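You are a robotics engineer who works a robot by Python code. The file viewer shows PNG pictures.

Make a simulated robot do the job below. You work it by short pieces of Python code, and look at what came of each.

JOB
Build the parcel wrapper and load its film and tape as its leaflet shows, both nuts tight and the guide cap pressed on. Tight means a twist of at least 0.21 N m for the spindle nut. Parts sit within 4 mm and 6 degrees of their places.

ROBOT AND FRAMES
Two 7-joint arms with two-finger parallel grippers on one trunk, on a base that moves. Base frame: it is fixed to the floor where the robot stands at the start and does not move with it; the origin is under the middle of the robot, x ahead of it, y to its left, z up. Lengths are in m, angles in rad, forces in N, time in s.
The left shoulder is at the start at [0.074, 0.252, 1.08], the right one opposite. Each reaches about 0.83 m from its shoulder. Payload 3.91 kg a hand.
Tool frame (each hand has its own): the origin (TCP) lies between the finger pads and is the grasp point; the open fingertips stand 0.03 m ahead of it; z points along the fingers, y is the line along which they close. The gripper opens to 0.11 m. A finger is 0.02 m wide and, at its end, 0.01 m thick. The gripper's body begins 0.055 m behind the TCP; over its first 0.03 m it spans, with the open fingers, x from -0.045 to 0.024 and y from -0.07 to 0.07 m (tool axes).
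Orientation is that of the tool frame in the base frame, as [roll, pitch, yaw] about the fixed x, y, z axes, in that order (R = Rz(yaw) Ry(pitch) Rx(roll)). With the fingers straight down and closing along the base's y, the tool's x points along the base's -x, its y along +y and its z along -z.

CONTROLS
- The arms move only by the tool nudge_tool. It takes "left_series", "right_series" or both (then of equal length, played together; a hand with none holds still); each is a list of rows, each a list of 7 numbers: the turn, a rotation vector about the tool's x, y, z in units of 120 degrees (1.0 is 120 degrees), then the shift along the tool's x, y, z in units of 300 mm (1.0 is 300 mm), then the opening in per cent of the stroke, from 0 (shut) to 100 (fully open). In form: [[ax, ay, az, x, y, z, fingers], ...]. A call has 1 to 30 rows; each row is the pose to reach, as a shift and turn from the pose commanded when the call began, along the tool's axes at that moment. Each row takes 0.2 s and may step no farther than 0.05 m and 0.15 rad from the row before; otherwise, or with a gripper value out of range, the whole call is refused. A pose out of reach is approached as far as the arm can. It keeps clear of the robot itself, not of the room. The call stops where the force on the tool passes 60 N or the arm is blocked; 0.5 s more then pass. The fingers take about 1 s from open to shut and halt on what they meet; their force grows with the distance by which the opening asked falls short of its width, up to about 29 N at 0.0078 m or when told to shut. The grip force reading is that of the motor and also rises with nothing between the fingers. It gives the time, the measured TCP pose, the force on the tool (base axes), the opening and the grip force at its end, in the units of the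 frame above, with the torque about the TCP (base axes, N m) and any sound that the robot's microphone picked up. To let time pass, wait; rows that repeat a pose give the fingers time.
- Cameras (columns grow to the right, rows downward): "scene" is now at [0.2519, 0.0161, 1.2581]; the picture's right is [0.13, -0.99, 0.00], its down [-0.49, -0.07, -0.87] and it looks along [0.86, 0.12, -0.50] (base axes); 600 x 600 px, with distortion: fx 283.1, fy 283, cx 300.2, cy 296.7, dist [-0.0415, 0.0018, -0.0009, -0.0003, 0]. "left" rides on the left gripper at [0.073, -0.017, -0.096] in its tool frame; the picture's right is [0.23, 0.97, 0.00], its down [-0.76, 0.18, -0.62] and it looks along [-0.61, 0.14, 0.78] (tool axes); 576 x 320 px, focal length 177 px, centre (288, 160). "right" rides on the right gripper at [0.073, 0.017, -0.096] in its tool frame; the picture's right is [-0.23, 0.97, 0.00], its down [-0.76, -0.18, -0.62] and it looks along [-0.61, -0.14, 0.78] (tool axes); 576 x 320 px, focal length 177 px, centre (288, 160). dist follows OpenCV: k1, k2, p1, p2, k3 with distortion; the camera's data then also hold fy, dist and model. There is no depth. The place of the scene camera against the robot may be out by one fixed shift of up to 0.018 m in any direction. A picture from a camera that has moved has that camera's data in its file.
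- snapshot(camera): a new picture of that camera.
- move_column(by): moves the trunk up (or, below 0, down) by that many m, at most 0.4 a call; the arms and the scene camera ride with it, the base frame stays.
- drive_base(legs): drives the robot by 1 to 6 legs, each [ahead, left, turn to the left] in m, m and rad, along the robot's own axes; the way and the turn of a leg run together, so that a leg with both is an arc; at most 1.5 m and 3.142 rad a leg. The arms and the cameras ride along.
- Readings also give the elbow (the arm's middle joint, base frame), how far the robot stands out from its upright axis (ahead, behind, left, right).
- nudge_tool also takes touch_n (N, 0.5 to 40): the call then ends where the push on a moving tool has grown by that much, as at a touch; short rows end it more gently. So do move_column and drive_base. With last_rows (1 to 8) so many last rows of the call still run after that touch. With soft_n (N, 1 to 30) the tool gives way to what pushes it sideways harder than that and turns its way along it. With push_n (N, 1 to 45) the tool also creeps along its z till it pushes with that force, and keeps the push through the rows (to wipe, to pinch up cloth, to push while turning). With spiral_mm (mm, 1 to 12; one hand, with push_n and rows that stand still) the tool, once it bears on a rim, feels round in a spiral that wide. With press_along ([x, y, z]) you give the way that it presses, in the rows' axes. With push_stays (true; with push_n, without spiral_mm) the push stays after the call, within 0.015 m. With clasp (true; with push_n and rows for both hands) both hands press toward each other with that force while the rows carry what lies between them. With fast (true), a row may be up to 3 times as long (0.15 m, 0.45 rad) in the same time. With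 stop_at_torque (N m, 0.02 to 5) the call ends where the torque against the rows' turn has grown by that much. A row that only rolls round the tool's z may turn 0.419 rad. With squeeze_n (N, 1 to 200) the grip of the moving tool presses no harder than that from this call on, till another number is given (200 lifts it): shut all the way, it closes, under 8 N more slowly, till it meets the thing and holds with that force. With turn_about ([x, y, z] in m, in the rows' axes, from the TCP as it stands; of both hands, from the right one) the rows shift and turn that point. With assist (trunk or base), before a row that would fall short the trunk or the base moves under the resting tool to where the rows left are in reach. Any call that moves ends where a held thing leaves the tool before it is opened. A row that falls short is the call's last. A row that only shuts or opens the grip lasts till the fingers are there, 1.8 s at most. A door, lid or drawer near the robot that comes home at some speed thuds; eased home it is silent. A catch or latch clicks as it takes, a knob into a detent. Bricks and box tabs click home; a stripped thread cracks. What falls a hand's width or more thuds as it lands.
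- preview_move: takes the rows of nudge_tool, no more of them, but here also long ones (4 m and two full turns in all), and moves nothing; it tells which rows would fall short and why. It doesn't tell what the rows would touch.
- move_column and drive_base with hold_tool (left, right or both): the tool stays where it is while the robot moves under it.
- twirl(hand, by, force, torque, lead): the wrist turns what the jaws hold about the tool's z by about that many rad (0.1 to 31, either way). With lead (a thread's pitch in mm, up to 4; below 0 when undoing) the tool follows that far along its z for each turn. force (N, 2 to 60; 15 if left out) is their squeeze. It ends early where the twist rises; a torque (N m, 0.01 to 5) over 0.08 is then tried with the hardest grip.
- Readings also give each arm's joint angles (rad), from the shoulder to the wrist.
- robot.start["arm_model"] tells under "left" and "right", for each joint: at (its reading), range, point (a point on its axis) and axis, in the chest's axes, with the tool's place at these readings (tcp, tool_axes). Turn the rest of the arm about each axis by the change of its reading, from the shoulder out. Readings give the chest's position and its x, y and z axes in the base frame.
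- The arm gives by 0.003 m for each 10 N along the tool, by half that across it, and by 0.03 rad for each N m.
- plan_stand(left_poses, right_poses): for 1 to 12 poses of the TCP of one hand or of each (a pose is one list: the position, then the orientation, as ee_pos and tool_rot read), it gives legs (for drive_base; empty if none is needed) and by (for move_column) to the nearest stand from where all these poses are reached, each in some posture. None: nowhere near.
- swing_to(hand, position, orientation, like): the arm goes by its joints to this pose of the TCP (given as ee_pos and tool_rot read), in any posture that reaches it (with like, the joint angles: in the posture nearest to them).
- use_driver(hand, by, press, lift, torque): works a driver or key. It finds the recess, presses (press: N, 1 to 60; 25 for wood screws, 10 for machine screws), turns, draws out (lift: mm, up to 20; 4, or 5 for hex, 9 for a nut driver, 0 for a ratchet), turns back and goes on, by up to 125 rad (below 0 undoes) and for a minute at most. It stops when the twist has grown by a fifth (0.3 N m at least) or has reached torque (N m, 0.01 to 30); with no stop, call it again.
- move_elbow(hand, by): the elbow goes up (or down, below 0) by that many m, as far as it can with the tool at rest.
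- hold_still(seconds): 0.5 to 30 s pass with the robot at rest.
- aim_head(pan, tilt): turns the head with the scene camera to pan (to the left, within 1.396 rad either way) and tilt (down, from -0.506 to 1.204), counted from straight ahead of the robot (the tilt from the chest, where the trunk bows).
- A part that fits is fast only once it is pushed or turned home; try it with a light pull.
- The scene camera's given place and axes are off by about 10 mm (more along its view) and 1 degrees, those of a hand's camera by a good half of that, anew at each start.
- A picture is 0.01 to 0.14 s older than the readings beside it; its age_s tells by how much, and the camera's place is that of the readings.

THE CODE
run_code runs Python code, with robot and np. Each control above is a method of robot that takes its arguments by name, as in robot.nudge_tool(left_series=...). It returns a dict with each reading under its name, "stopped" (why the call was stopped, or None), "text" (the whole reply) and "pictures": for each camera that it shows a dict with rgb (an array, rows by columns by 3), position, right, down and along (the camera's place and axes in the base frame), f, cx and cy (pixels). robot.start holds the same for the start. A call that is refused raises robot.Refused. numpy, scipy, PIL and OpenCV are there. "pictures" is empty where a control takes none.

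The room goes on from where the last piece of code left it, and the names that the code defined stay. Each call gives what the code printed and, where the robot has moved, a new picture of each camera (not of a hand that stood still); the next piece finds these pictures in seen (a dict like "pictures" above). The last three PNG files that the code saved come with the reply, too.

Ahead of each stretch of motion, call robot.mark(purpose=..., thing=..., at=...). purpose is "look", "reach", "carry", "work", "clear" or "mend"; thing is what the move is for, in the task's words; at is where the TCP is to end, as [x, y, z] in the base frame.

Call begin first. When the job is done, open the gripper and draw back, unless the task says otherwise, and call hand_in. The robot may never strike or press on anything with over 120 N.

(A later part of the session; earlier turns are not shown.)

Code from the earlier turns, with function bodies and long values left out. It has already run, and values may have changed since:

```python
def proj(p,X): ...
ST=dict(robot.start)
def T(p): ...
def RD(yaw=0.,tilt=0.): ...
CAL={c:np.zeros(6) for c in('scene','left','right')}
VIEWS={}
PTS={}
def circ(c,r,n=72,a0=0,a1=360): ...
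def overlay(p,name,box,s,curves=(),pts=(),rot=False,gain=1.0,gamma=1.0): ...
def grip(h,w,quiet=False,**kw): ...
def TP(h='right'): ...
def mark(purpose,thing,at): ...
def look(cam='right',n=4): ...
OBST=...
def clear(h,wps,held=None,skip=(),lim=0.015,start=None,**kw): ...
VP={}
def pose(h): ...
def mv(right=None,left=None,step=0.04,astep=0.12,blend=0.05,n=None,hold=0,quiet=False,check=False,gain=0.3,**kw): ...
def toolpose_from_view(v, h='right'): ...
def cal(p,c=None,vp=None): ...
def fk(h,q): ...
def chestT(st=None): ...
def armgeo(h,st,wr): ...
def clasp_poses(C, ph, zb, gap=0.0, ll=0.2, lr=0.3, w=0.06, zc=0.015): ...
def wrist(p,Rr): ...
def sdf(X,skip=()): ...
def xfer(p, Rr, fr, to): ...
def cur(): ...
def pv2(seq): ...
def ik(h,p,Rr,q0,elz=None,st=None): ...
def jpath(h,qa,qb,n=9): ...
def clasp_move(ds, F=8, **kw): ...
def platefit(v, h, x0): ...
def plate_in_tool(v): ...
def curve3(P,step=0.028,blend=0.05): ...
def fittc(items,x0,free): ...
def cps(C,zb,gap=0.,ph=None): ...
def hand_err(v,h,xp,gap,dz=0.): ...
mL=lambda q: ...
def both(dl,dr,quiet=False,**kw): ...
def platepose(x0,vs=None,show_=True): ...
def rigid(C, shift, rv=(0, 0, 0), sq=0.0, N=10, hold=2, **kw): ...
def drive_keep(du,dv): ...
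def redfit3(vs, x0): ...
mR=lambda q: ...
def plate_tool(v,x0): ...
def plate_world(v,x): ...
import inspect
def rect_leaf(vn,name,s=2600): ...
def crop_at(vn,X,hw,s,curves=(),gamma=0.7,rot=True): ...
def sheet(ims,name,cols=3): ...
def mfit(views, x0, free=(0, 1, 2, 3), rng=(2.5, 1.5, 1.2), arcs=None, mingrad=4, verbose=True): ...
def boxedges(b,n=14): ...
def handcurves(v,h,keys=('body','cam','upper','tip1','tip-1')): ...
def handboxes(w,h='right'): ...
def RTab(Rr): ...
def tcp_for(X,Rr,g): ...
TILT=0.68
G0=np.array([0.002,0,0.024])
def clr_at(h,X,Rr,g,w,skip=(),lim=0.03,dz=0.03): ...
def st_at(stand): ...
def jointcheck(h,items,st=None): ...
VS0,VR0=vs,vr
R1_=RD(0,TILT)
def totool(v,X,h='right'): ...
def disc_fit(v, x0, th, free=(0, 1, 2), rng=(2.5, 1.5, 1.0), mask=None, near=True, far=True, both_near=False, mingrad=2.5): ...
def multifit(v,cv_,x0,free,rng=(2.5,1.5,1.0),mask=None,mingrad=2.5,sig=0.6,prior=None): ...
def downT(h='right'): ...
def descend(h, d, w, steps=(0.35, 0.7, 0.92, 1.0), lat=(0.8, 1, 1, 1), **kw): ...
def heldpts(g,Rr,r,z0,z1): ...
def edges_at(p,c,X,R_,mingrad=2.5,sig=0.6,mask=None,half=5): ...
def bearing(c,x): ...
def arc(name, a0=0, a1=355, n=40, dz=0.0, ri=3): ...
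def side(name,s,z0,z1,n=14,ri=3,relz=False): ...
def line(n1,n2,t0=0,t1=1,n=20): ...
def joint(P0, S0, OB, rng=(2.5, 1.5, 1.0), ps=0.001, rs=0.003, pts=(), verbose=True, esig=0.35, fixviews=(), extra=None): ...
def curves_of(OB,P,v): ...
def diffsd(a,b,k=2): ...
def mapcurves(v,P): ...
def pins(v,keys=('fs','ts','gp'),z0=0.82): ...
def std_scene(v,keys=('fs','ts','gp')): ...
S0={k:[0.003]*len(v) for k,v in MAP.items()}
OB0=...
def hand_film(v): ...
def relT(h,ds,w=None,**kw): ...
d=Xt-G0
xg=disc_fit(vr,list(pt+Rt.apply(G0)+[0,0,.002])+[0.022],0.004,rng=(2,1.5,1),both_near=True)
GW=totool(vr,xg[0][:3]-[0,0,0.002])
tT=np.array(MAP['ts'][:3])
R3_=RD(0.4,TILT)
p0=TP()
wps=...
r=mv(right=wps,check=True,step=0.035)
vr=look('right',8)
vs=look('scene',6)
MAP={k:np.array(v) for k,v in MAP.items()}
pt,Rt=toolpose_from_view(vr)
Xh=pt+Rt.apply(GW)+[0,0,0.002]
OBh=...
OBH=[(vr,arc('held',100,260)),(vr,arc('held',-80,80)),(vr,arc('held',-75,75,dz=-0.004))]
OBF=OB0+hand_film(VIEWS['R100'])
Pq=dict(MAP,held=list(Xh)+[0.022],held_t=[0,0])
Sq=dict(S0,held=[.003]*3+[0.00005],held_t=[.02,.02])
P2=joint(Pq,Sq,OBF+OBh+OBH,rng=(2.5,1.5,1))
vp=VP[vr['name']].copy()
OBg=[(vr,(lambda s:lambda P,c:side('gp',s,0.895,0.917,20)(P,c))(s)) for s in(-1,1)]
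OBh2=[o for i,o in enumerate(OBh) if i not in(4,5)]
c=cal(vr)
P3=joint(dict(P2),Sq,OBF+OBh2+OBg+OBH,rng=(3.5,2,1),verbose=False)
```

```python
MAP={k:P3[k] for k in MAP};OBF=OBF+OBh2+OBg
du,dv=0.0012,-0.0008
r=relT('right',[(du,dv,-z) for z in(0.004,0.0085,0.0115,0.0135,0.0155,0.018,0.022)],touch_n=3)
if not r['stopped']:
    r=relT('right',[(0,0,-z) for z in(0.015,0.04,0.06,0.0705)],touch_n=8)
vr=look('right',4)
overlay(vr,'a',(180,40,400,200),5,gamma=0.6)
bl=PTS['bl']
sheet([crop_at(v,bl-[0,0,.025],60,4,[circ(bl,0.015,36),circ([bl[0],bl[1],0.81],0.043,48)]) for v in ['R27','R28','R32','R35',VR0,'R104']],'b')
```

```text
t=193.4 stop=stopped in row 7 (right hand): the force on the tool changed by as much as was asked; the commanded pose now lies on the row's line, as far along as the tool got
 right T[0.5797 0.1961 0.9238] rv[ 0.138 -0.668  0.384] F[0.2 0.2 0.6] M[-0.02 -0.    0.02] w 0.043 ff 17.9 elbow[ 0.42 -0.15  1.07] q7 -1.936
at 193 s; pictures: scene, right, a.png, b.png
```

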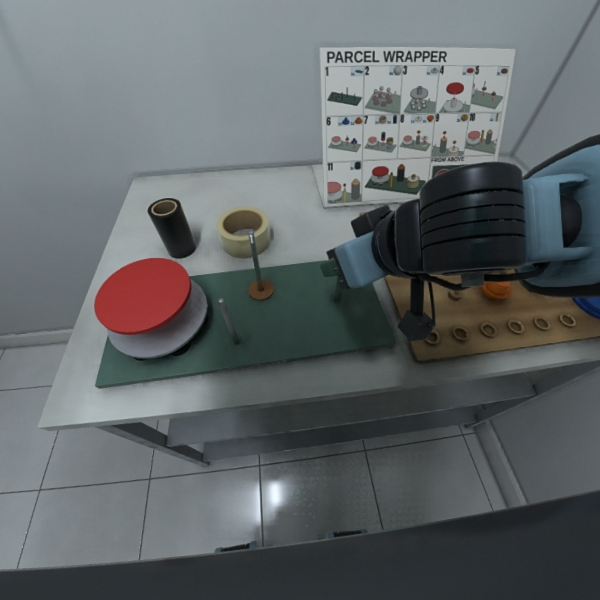

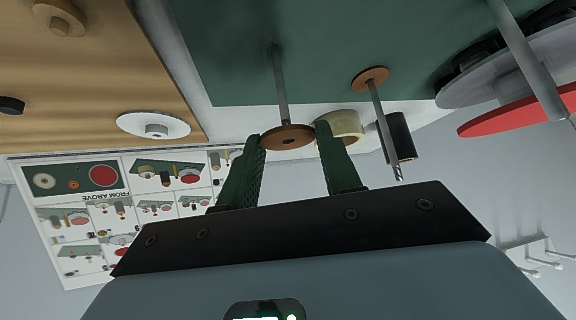

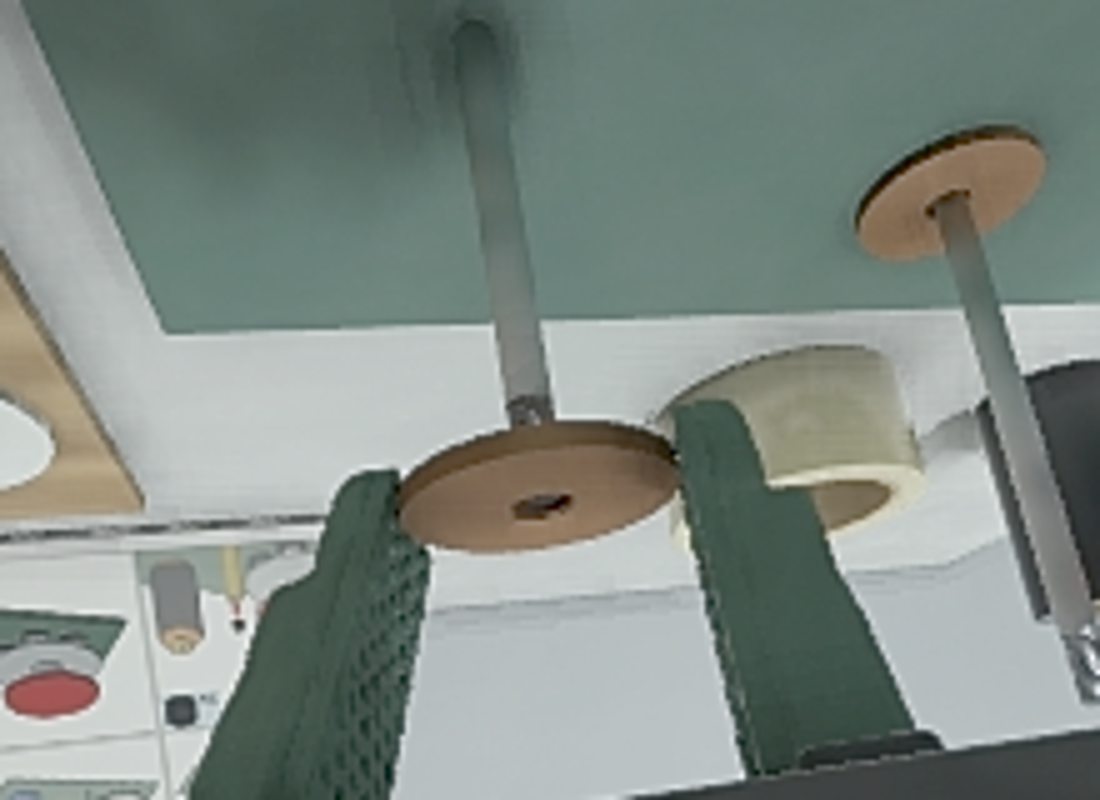

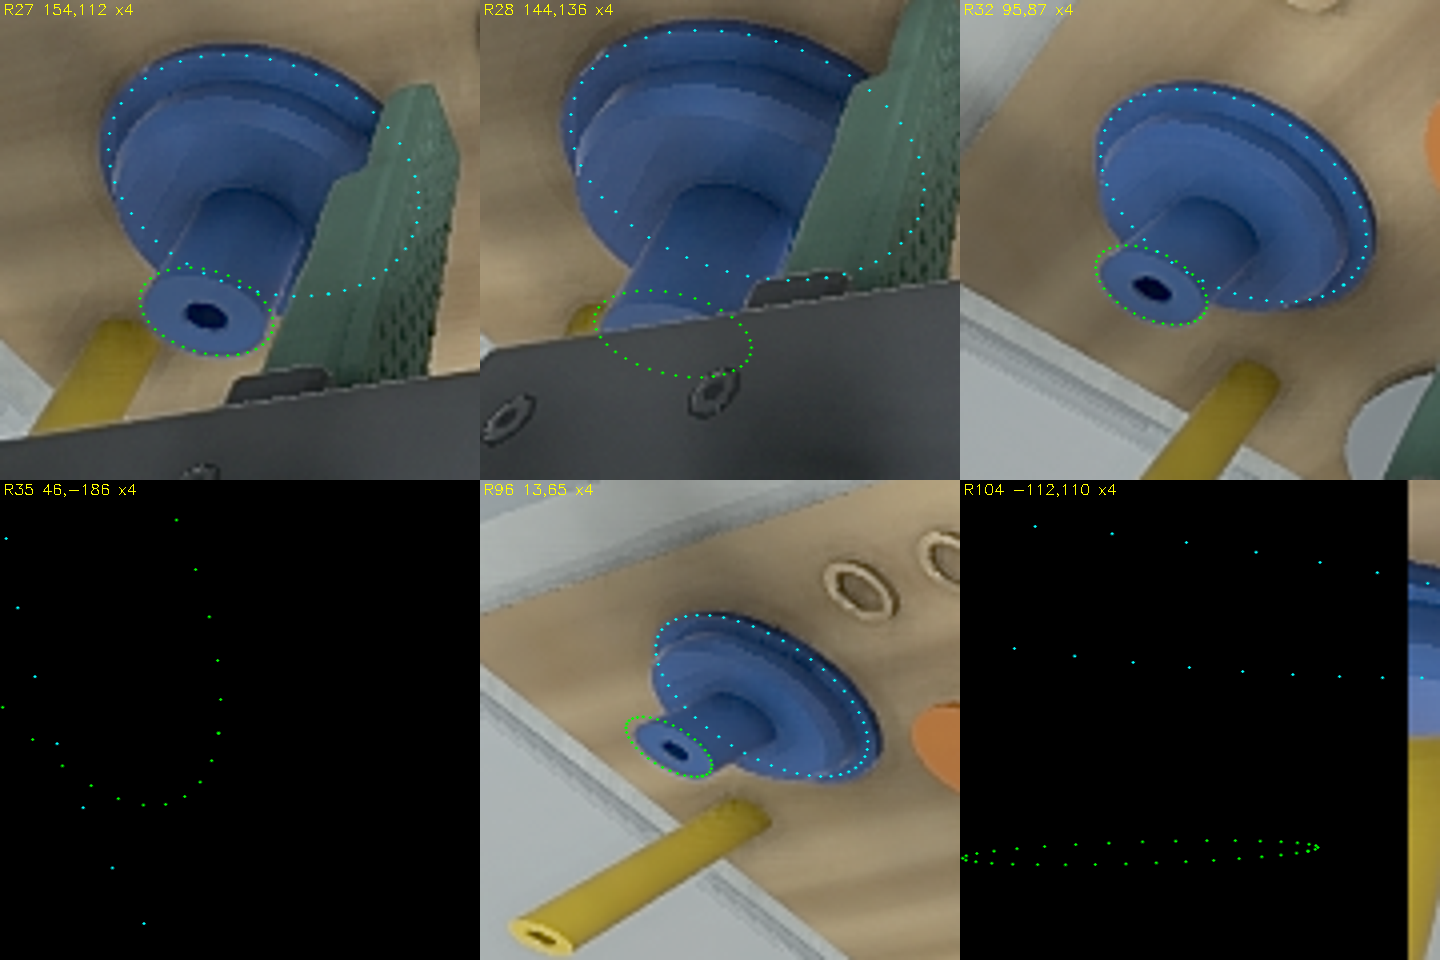

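```python
vr=look('right',10);vs=look('scene',8)
pt,Rt=toolpose_from_view(vr);Xh=pt+Rt.apply(GW)+[0,0,0.002]
def hand_tape(vr):
    return [(vr,side('ts',s,0.83,0.882,20)) for s in(-1,1)]+[(vr,side('fs',s,0.82,0.925,20)) for s in(-1,1)]+[(vr,side('gp',s,0.895,0.917,20)) for s in(-1,1)]+[(vr,arc('red',0,170)),(vr,line('BL','BR',0.35,0.98)),(vr,line('BR','FR',0.02,0.5)),(vr,side('film',-1,0.805,0.89))]
OBh=hand_tape(vr)
OBH=[(vr,arc('held',100,260)),(vr,arc('held',-80,80)),(vr,arc('held',-75,75,dz=-0.004))]
Pq=dict(MAP,held=list(Xh)+[0.022],held_t=[0,0]);Sq=dict(S0,held=[.003]*3+[0.00005],held_t=[.05,.05])
P3=joint(Pq,Sq,OBF+OBh+OBH,rng=(3.5,2.5,1.5,1),verbose=False)
print(VP[vr['name']]*1000,'spindle-held',(P3['ts'][:3]-P3['held'][:3]).round(4),diffsd('ts','held'),totool(vr,P3['held'][:3]-[0,0,0.002]),GW,'tilt',P3['held_t'])
overlay(vr,'a',(180,0,576,190),3.6,curves_of(OBh+OBH,P3,vr),gamma=0.7)
overlay(vr,'b',(250,105,326,165),16,[circ(P3['ts'][:3],0.004,24),circ(P3['held'][:3],0.00525,24),circ(P3['held'][:3]-[0,0,.004],0.00525,24)],gamma=0.6)
overlay(vs,'c',(300,230,380,320),10,[circ(P3['held'][:3],0.022),circ(P3['held'][:3]-[0,0,.004],0.022)],gamma=0.7)
```

```text
[-1.2717 -0.9792 -0.6609 -0.8842  1.3533 -0.2069] spindle-held [-0.0012  0.0004 -0.0032] [0.87 0.29] [ 0.0007 -0.0002  0.0254] [ 0.0013 -0.      0.0245] tilt [-0.0046 -0.0004]
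at 193 s; pictures: a.png, b.png, c.png
```

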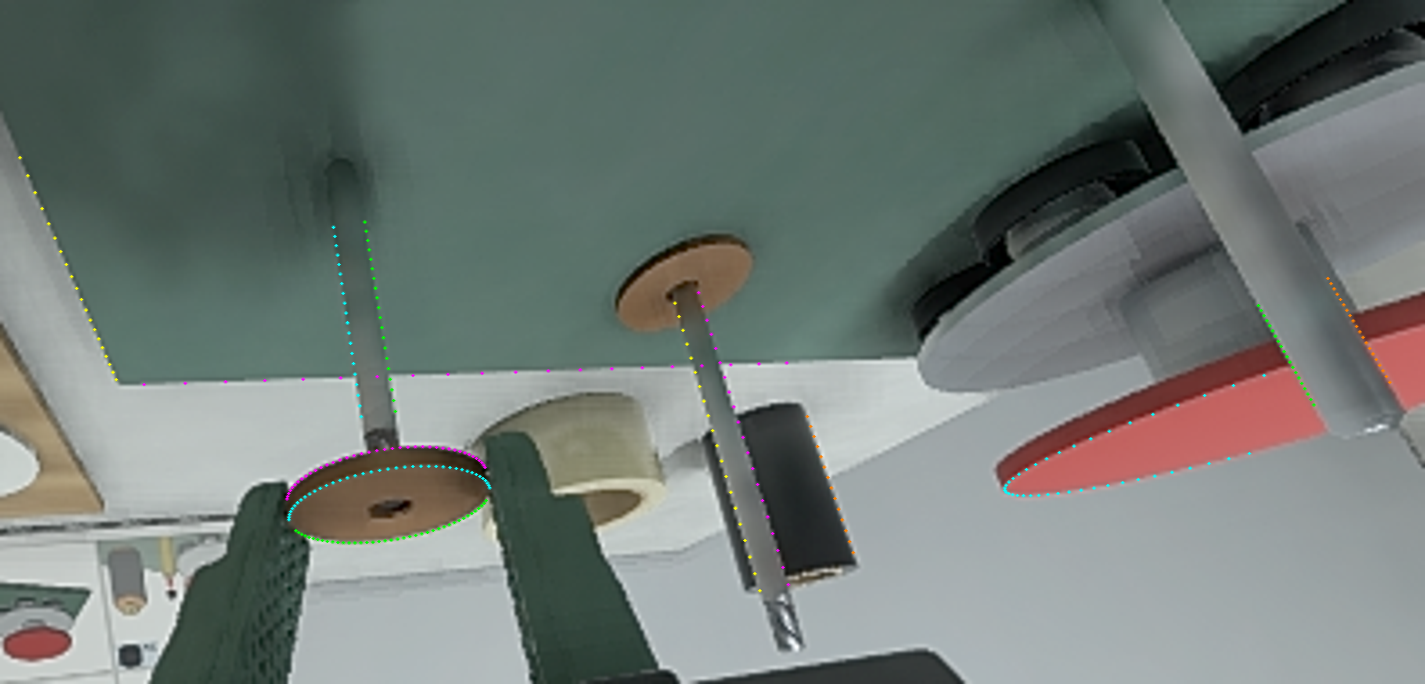

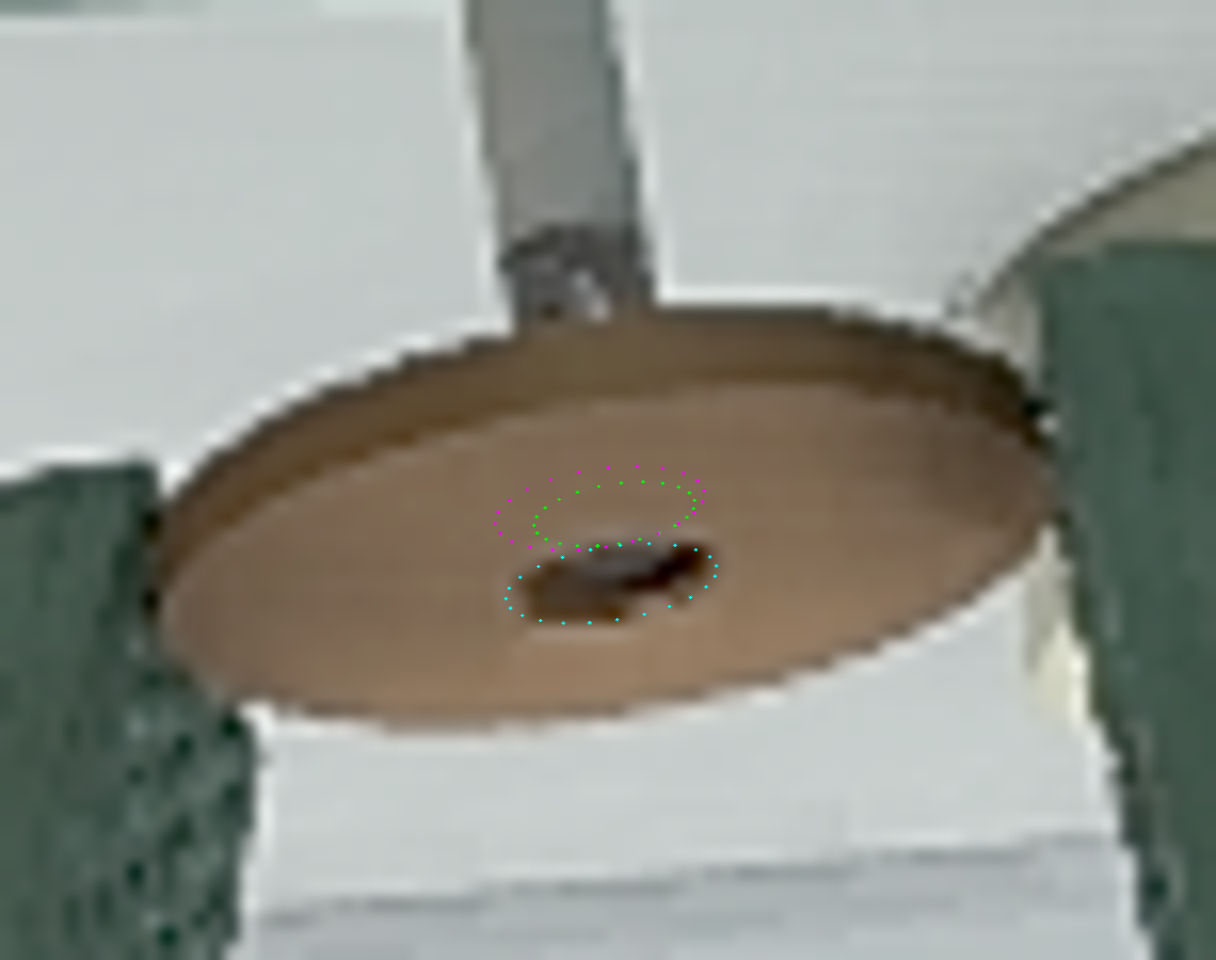

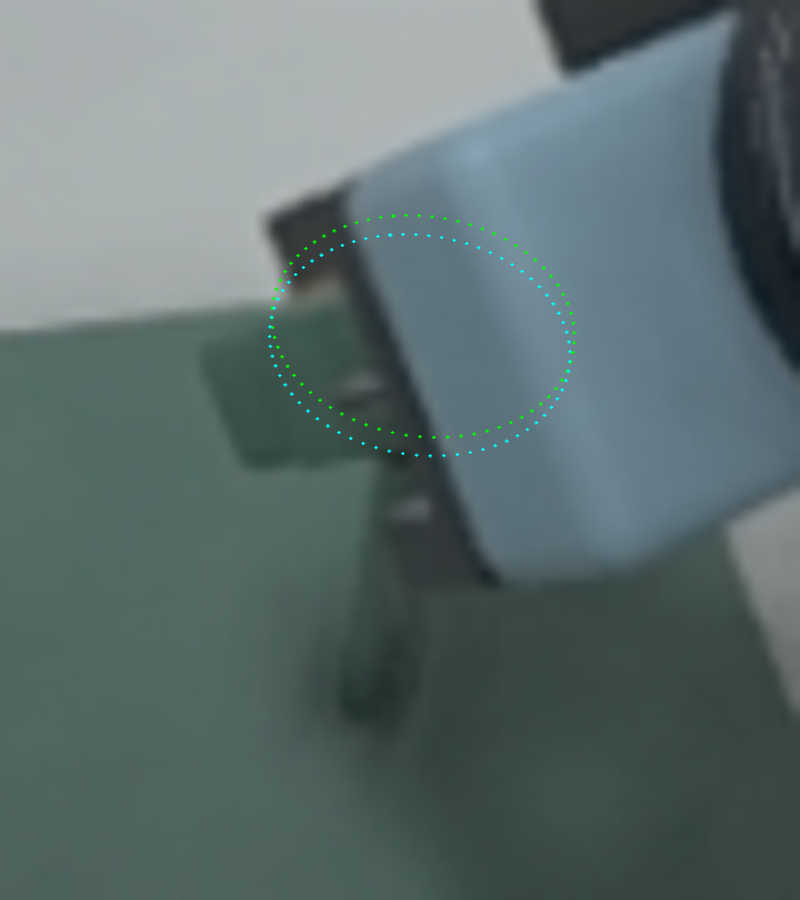

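```python
du,dv=-0.0008,0.0006
r=relT('right',[(du,dv,-z) for z in(0.0,0.002,0.004,0.007)],touch_n=4)
if not r['stopped']:
    r=relT('right',[(0,0,-z) for z in(0.015,0.04,0.06,0.0715)],touch_n=8)
vr=look('right',4)
overlay(vr,'a',(180,40,400,200),5,gamma=0.6)
```

```text
t=194.6 stop=None
 right T[0.5794 0.1977 0.9173] rv[ 0.138 -0.671  0.384] F[2.6 0.7 1.8] M[-0.   -0.08 -0.03] w 0.043 ff 17.2 elbow[ 0.42 -0.15  1.07] q7 -1.927
t=198.0 stop=None
 right T[0.5793 0.198  0.8454] rv[ 0.137 -0.67   0.384] F[-0.1  0.9 -1.4] M[-0.01 -0.03  0.  ] w 0.043 ff 17.6 elbow[ 0.42 -0.15  1.03] q7 -1.894
at 198 s; pictures: scene, right, a.png
```

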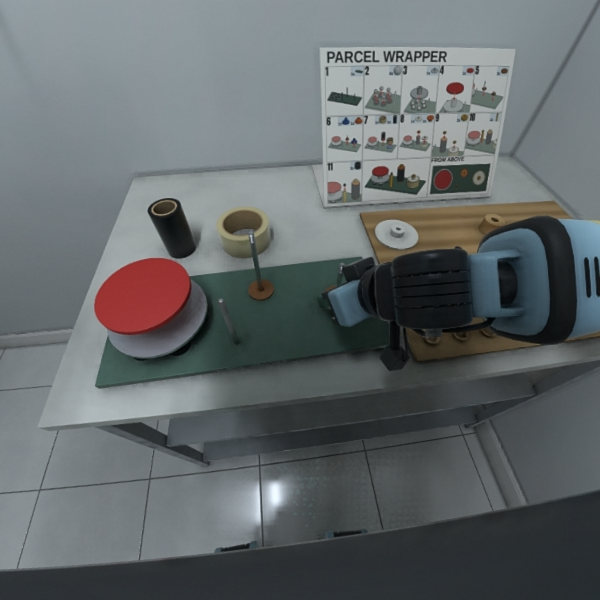

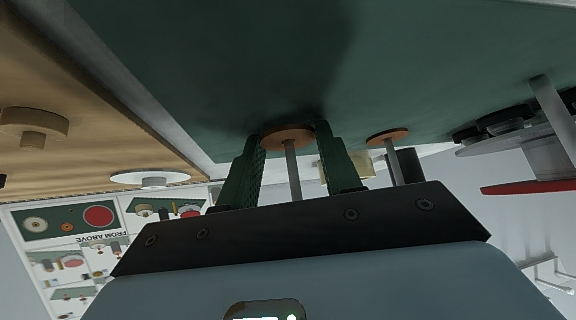

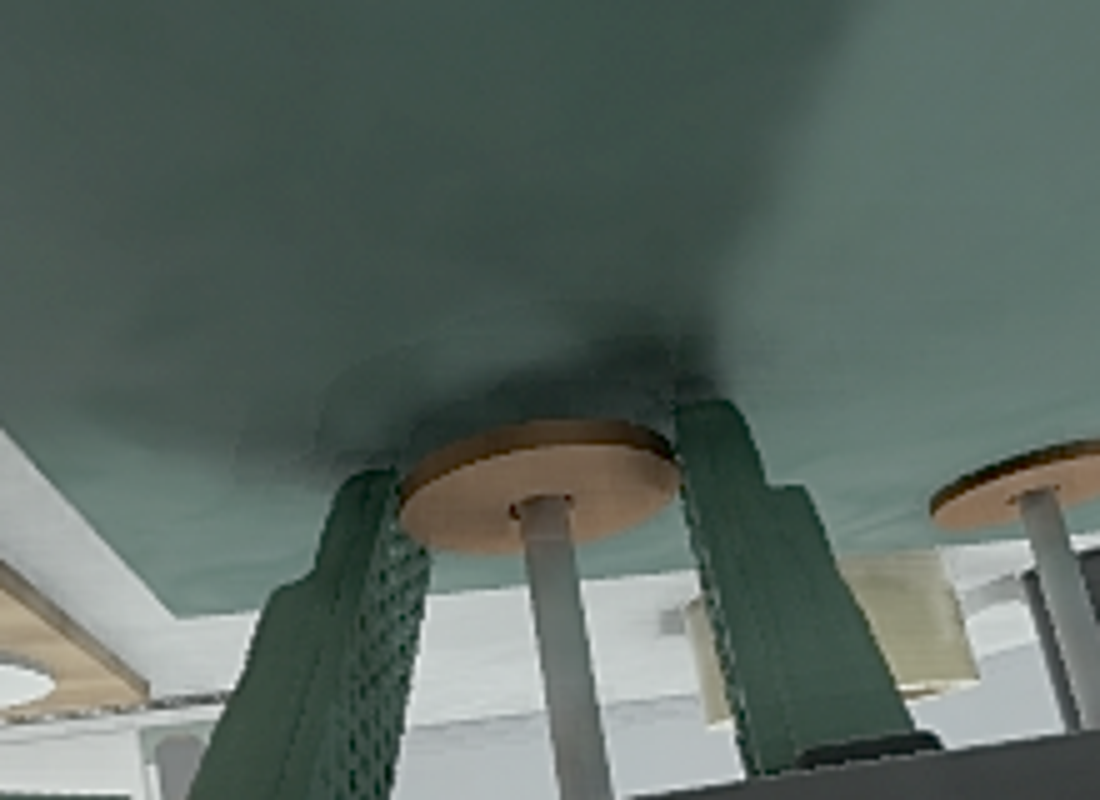

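```python
mark('clear','washer',TP()+[-0.04,-0.02,0.08])
r=grip('right',0.058,quiet=True)
VLOW3=look('right',4);overlay(VLOW3,'b',(180,40,420,200),5,gamma=0.6)
OBST['cB']=(0.5822,-0.1668,0.0265,0.8,0.84);OBST['peg1']=(0.581,0.0595,0.012,0.8,0.826);OBST['peg2']=(0.5816,-0.0107,0.012,0.8,0.826)
XA=np.array([0.5825,-0.085,0.8195]);RA=RD(-0.2,TILT)
clr_at('right',XA,RA,G0,0.066,skip=('cA','cA2'))
p0=TP();zt=RTab(pose('right')[1]).apply([0,0,1]);ph=tcp_for(XA+[0,0,0.03],RA,G0)
wps=[(p0-0.03*zt+[0,0,0.012],None,None),(p0-0.06*zt+[0,0,0.03],None,None),((0.545,0.05,0.925),RD(0.1,TILT),0.064),(ph+[-0.004,0.006,0.04],RA,0.066),(ph,RA,None)]
clear('right',wps,lim=0.025);mv(right=wps,check='only')
```

```text
clearance {'cB': (0.005, 'fing-1', array([ 0.569, -0.082,  0.839])), 'n1': (0.0293, 'tip1', array([ 0.569, -0.082,  0.839])), 'peg2': (0.0077, 'fing1', array([ 0.569, -0.082,  0.839])), 'table': (0.0068, 'tip-1', array([ 0.569, -0.082,  0.839]))}
clearance {'tapesp': (0.0242, 'body', array([0.576, 0.197, 0.852])), 'cA': (0.0191, 'tip-1', array([ 0.569, -0.082,  0.869])), 'cB': (0.0137, 'tip-1', array([ 0.569, -0.082,  0.869])), 'cA2': (0.015, 'tip-1', array([ 0.569, -0.082,  0.869])), 'peg2': (0.0247, 'tip1', array([ 0.569, -0.082,  0.869])), 'table': (0.0119, 'tip-1', array([0.576, 0.197, 0.852]))}
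11 every row is in reach
at 199 s; pictures: scene, right, b.png
```

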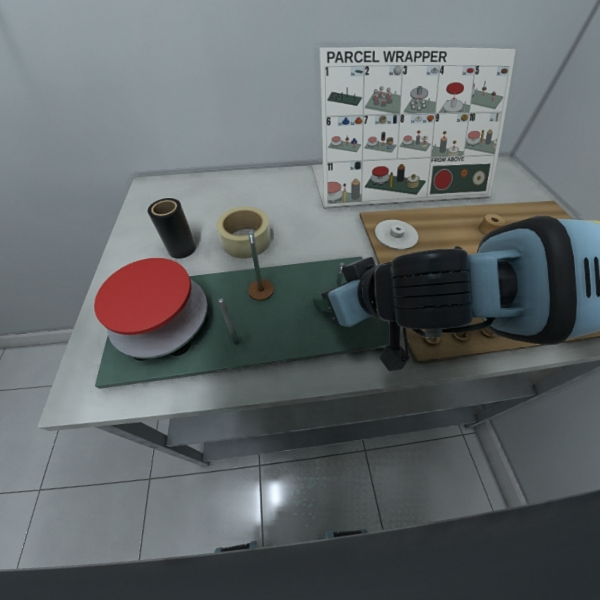

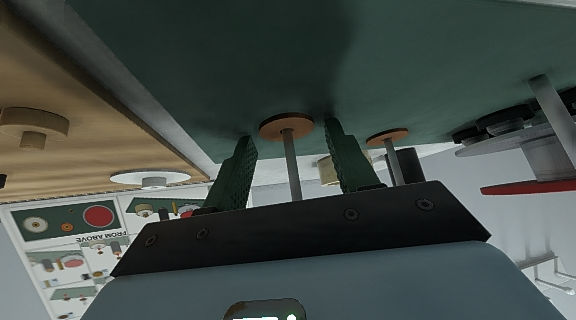

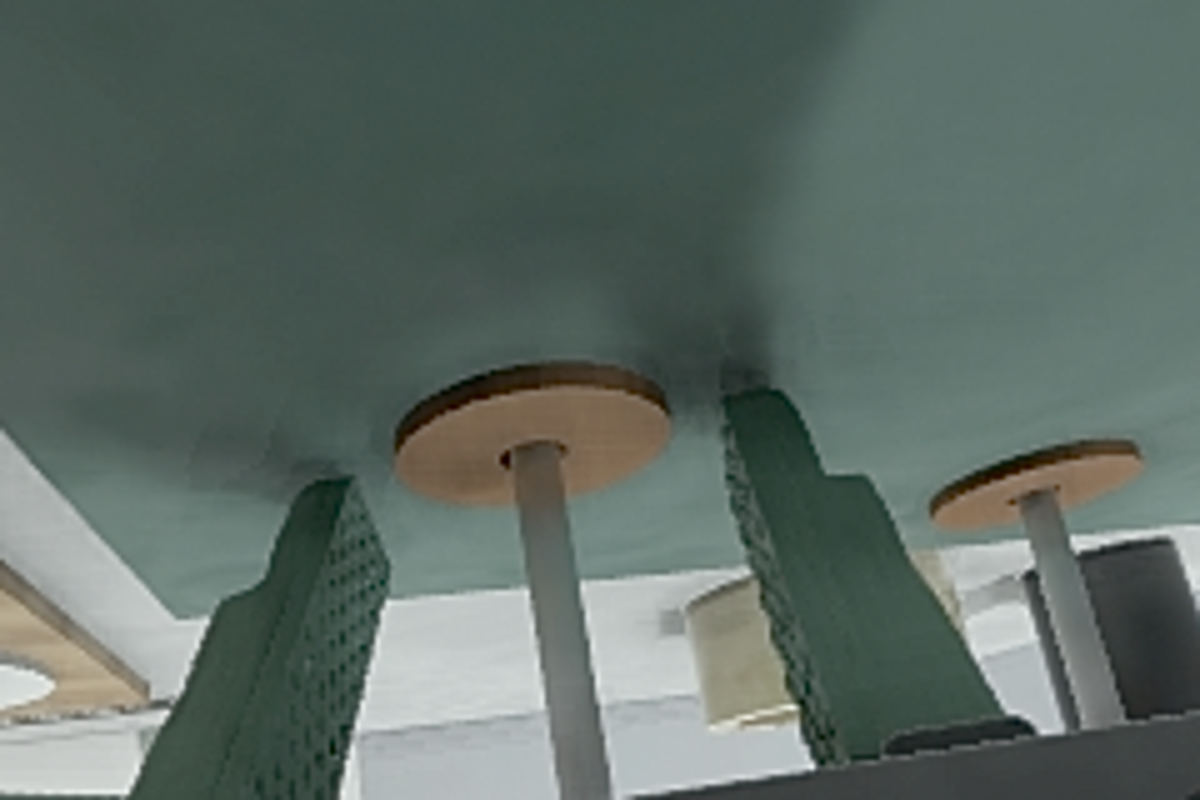

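```python
wps[2]=(wps[2][0],wps[2][1],0.062);wps[3]=(wps[3][0],RA,0.064)
mark('reach','orange cone',tcp_for(XA,RA,G0))
r=mv(right=wps,step=0.04)
vr=look('right',8)
def cone_curves(v,c=None):
    c=cal(v)
    def mk(dz,rr,a0,a1,n=36): return lambda y:circ(y[:3]+[0,0,dz],rr,n,bearing(c,y)+a0,bearing(c,y)+a1)
    return mk
mk=cone_curves(vr);cvs=[mk(0,0.026,-85,85),mk(-0.005,0.026,-80,80),mk(0.018,0.013,0,355),mk(0.018,0.005,0,355,20)]
x1=multifit(vr,cvs,[0.5835,-0.0855,0.8225],(0,1,2),rng=(3,2,1.2,1));print(x1)
Xt=totool(vr,x1[0][:3]-[0,0,0.0025]);d=Xt-G0;print(d,T(pose('right')[1].apply(d)))
sheet([crop_at(vr,x1[0][:3],48,10,[f_(x1[0]) for f_ in cvs])],'a',1)
```

```text
t=201.1 stop=None
 right T[ 0.5696 -0.0829  0.8695] rv[-0.068 -0.677 -0.191] F[-0.3 -0.2 -0.1] M[ 0.03 -0.01 -0.05] w 0.0632 ff 0.0 elbow[ 0.22 -0.26  1.07] q7 -1.922
(array([ 0.5857, -0.0856,  0.8227]), 0.116, [36, 17, 36, 18])
[0.0161 0.001  0.0227] [ 0.0018  0.0007 -0.0278]
at 201 s; pictures: scene, right, a.png
```

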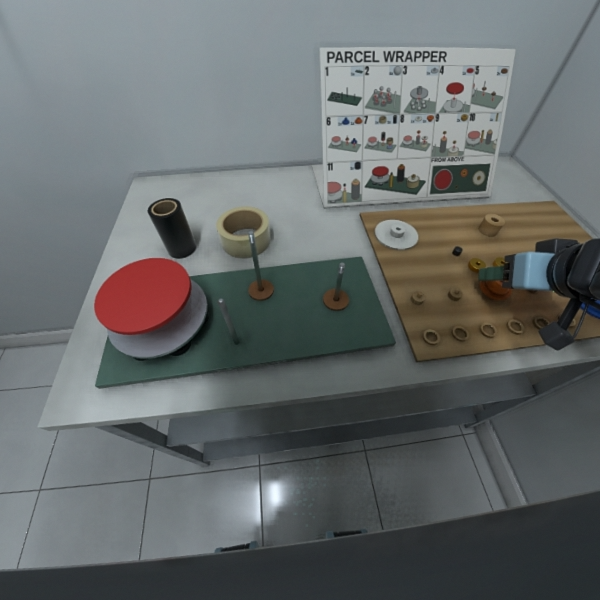

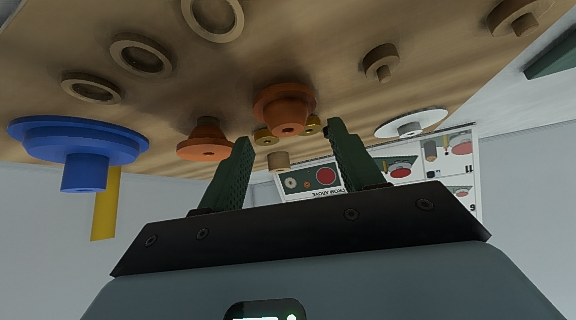

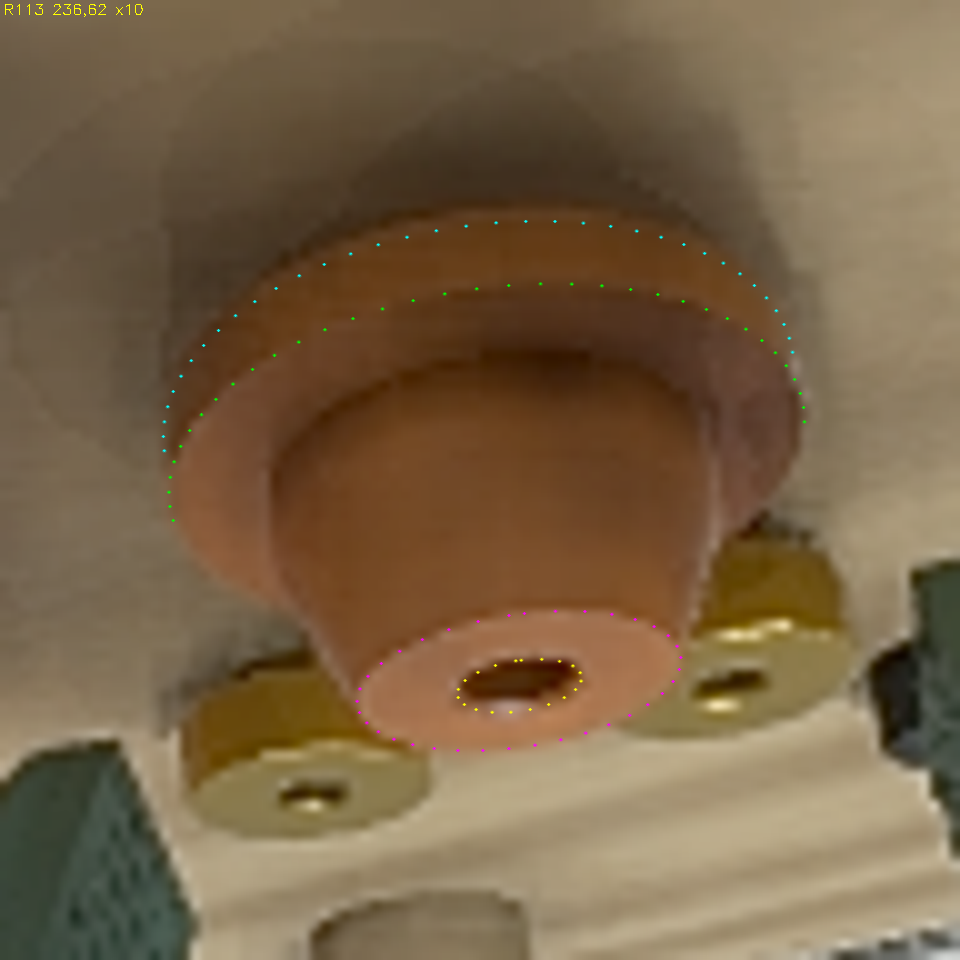

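```python
VH_A=vr;V_=VIEWS
TR={'cAf':[0.5825,-0.085,0.822,0.026],'cAt':[0.5825,-0.085,0.840,0.013,0.005],'cB':[0.5822,-0.1668,0.8395,0.026,0.005],'bl':[0.5425,-0.2761,0.857,0.014,0.005],
    'wh':[0.7478,0.0435,0.8085,0.045],'wht':[0.7478,0.0435,0.8236,0.013,0.005],'n1':[0.6391,-0.0806,0.8203,0.015,0.0045],'n2':[0.6367,-0.1305,0.8203,0.015,0.0045]}
TR={k:np.array(v) for k,v in TR.items()}
def trcurves(v,P): c=cal(v);return [np.vstack([arc(k)(P,c)]+([arc(k,ri=4,n=14)(P,c)] if len(P[k])>4 else [])) for k in TR]
overlay(V_['R32'],'a',(100,0,460,220),4,trcurves(V_['R32'],TR),gamma=0.7)
overlay(VR0,'b',(20,60,300,220),5,trcurves(VR0,TR),gamma=0.7)
overlay(vr,'c',(0,70,460,200),3.2,trcurves(vr,TR),gamma=0.7)
```

```text
at 201 s; pictures: a.png, b.png, c.png
```

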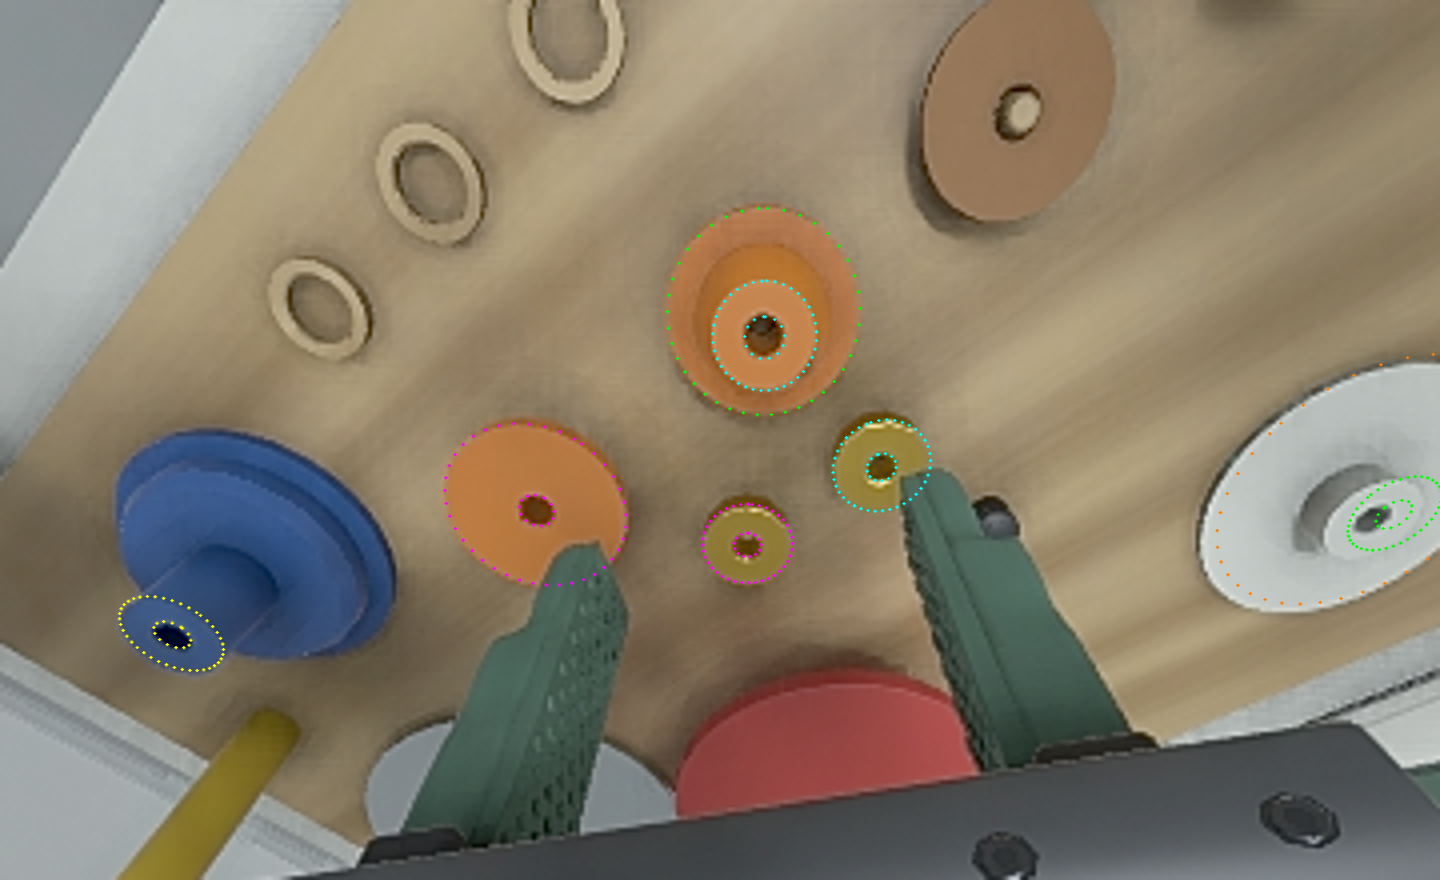

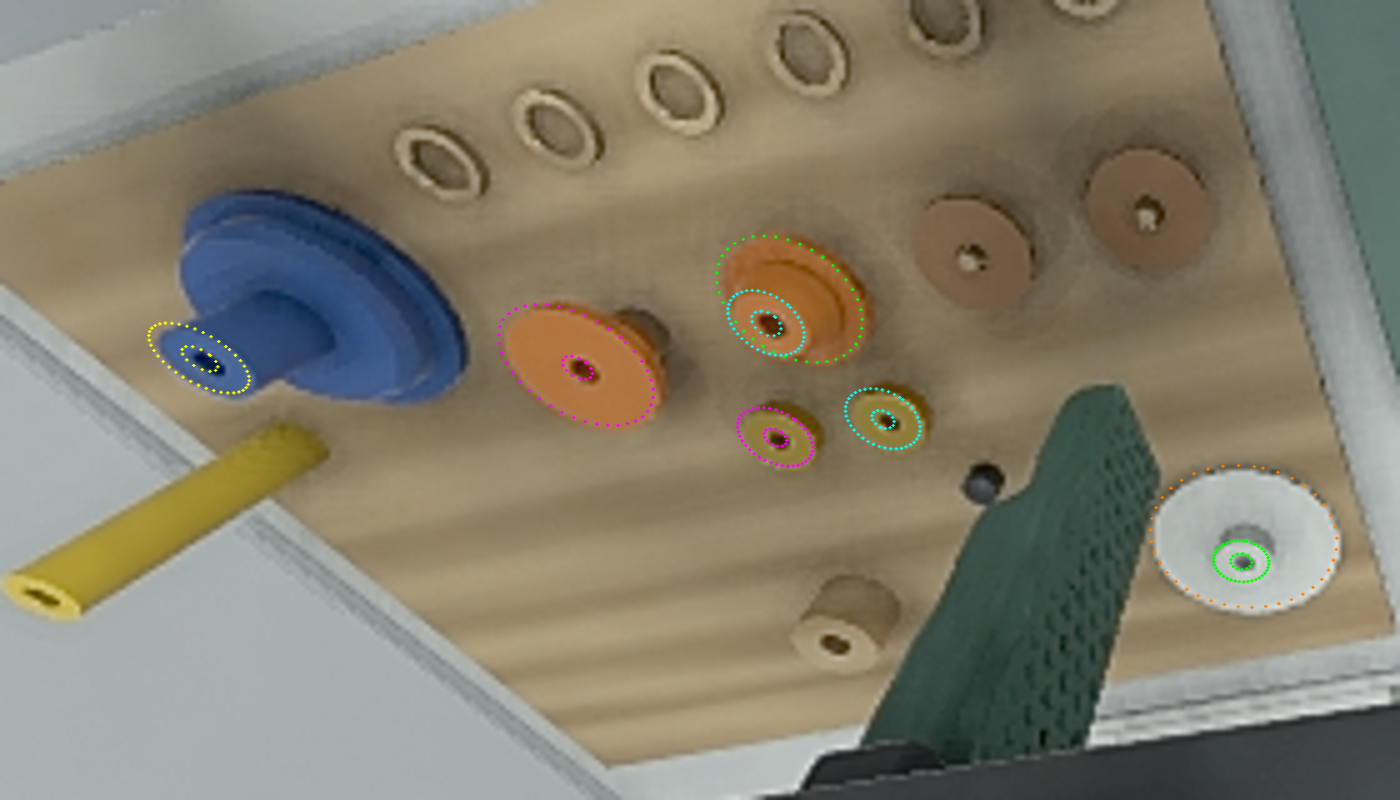

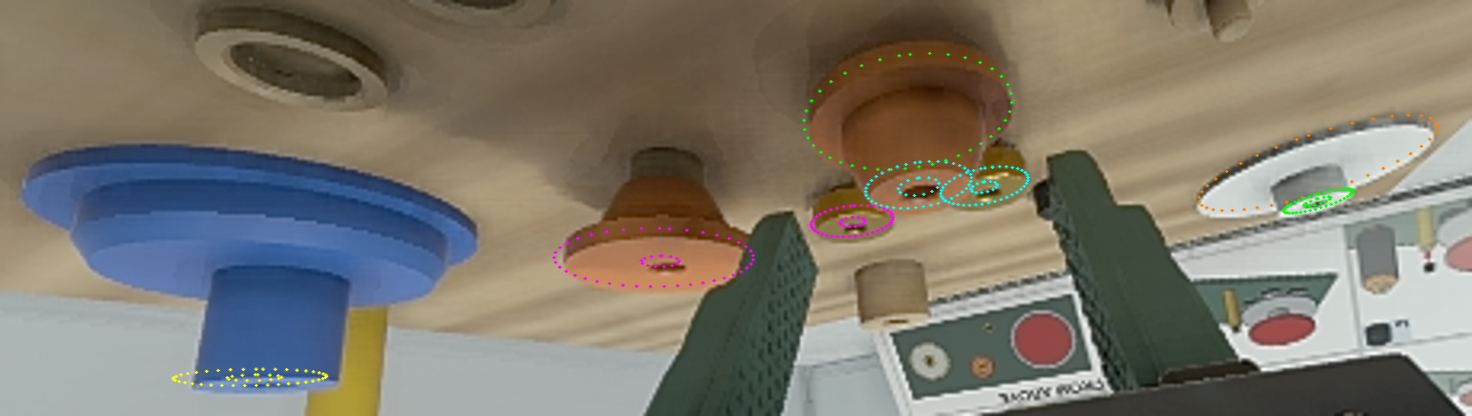

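```python
src=inspect.getsource(joint).replace("cal(v,CAL[v['cam']],x[","cal(v,Q.get('cal_'+v['cam'],CAL[v['cam']]),x[");exec(src)
R27,R32=V_['R27'],V_['R32']
VP[vr['name']]=np.array([-0.0028,0,-0.0008,0,0,0])
OBT=[(R32,arc('cAf')),(R32,arc('cAt')),(R32,arc('cAt',ri=4,n=20)),(R32,arc('cB',-140,110)),(R32,arc('cB',ri=4,n=20)),(R32,arc('bl')),(R32,arc('bl',ri=4,n=20)),(R32,arc('n1',ri=4,n=20)),(R32,arc('n2',ri=4,n=20)),(R32,arc('n2',90,270))]
OBT+=[(R27,arc('cAf',-90,90)),(R27,arc('cAt')),(R27,arc('cAt',ri=4,n=20)),(R27,arc('bl')),(R27,arc('bl',ri=4,n=20))]
OBT+=[(VR0,arc('cAf',-90,90)),(VR0,arc('cAt')),(VR0,arc('cB',80,280)),(VR0,arc('cB',ri=4,n=20)),(VR0,arc('bl')),(VR0,arc('bl',ri=4,n=20)),(VR0,arc('wh')),(VR0,arc('wht')),(VR0,arc('n2',90,270)),(VR0,arc('n1',90,270))]
OBT+=[(VS0,arc('cAt')),(VS0,arc('cB',80,280)),(VS0,arc('cB',ri=4,n=20)),(VS0,arc('wh',-120,170)),(VS0,arc('n2',90,270)),(VS0,arc('n1',90,270))]
def trayhand(v): return [(v,arc('cAf',-85,85)),(v,arc('cAt')),(v,arc('cAt',ri=4,n=20)),(v,arc('cB',-80,50)),(v,arc('cB',170,260)),(v,side('bl',1,0.832,0.855)),(v,side('bl',-1,0.832,0.855)),(v,arc('wh',-90,90))]
OBA=trayhand(vr)
ST_={k:[0.001,0.001,0.001,0.001,0.0005][:len(v)] for k,v in TR.items()}
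Pq=dict(MAP,**TR,cal_right=CAL['right']);Sq=dict(S0,**ST_,cal_right=[0]*6+[0.004])
P4=joint(Pq,Sq,OBF+OBT+OBA,rng=(3,2,1.2,1),ps=0.0012)
print(CAL['right'])
overlay(VR0,'b',(20,60,300,220),5,curves_of(OBT,P4,VR0),gamma=0.7)
overlay(vr,'c',(0,70,460,200),3.2,curves_of(OBA,P4,vr),gamma=0.7)
print(totool(vr,P4['cAf'][:3]-[0,0,0.003]),Xt)
```

```text
fs [0.6267 0.3303 0.943  0.0039] [0.37 0.32 0.04]
ts [0.5923 0.2035 0.9015 0.0039] [0.41 0.29 0.06]
gp [0.5299 0.3708 0.923  0.004 ] [0.34 0.35 0.03]
red [0.5791 0.4881 0.8954 0.0648] [0.46 0.42 0.42 0.17]
tape [0.773  0.3582 0.847  0.0512 0.0381] [0.69 0.4  0.58 0.3  0.16]
film [0.7644 0.4888 0.8992 0.0283 0.0225] [0.64 0.47 0.55 0.14 0.15]
BL [0.6701 0.5829 0.8116] [0.71 0.57 0.72]
BR [0.6911 0.1333 0.8114] [0.57 0.37 0.6 ]
FL [0.4817 0.5745 0.8107] [1.   0.51 0.69]
FR [0.5025 0.1241 0.8109] [1.   0.41 0.69]
cAf [ 0.5827 -0.0847  0.8221  0.0259] [0.33 0.32 0.38 0.09]
cAt [ 0.5824 -0.0847  0.8401  0.013   0.0049] [0.31 0.31 0.34 0.07 0.08]
cB [ 0.5826 -0.1664  0.84    0.026   0.0048] [0.34 0.42 0.4  0.12 0.11]
bl [ 0.5431 -0.2761  0.8576  0.0138  0.0047] [0.4  0.69 0.53 0.06 0.1 ]
wh [0.749  0.0434 0.8102 0.0451] [0.54 0.38 0.5  0.17]
wht [0.7481 0.0435 0.8239 0.0136 0.005 ] [0.7  0.51 0.79 0.29 0.5 ]
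n1 [ 0.6399 -0.0802  0.82    0.0149  0.0044] [0.4  0.38 0.61 0.28 0.14]
n2 [ 0.6378 -0.1309  0.8198  0.0148  0.0046] [0.42 0.43 0.57 0.21 0.17]
cal_right [ 0.0001 -0.0001  0.0019  0.0118 -0.0043 -0.     -0.0029] [1.45]
S95 [ 0.2  0.1  0.5 -0.5  0.5  0.6]
R96 [-0.8 -0.7  0.4 -0.3  3.5 -0.7]
S93 [ 0.5  0.2 -0.  -0.8 -0.1  0.1]
R100 [-1.  -0.7 -0.1 -0.5  1.4 -2.4]
R106 [-2.1  0.5 -0.7 -1.4  1.9 -1.5]
R32 [ 1.   0.4 -1.1  1.6  0.  -1.6]
R27 [ 0.2  0.3 -0.1  0.8 -0.2 -0.5]
R113 [-2.4  0.8 -0.7  1.4  1.1 -1.8]
fit [(14, 0.1), (14, 0.1), (13, 0.11), (12, 0.19), (13, 0.2), (11, 0.13), (40, 0.1), (19, 0.11), (20, 0.05), (20, 0.01), (40, 0.09), (39, 0.09), (40, 0.09), (14, 0.1), (13, 0.1), (13, 0.1), (14, 0.1), (14, 0.11), (12, 0.15), (22, 0.1), (20, 0.11), (20, 0.11), (40, 0.15), (36, 0.12), (40, 0.15), (40, 0.1), (14, 0.1), (14, 0.09), (11, 0.29), (12, 0.19), (40, 0.1), (40, 0.09), (32, 0.1), (40, 0.0), (19, 0.09), (20, 0.0), (20, 0.09), (20, 0.11), (19, 0.19), (35, 0.09), (19, 0.11), (33, 0.19), (29, 0.18), (14, 0.16), (14, 0.09), (20, 0.12), (20, 0.11), (20, 0.22), (20, 0.11), (39, 0.09), (19, 0.11), (20, 0.1), (14, 0.09), (19, 0.29), (20, 0.09), (40, 0.1), (40, 0.1), (20, 0.19), (37, 0.28), (20, 0.11), (39, 0.1), (20, 0.19), (20, 0.05), (17, 0.22), (40, 0.13), (40, 0.1), (36, 0.11), (20, 0.2), (37, 0.31), (20, 0.24), (38, 0.1), (40, 0.1), (40, 0.19), (20, 0.11), (38, 0.11), (20, 0.1), (40, 0.1), (40, 0.1), (40, 0.19), (40, 0.15), (40, 0.11), (40, 0.1), (20, 0.09), (39, 0.1), (40, 0.28), (40, 0.3), (38, 0.15), (39, 0.1), (18, 0.2), (32, 0.1), (24, 0.1), (14, 0.11), (14, 0.1), (40, 0.09)]
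[ 0.0001 -0.0001  0.0019  0.0118 -0.0043 -0.     -0.0019]
[0.0187 0.0011 0.0465] [0.0181 0.001  0.0467]
at 201 s; pictures: b.png, c.png
```

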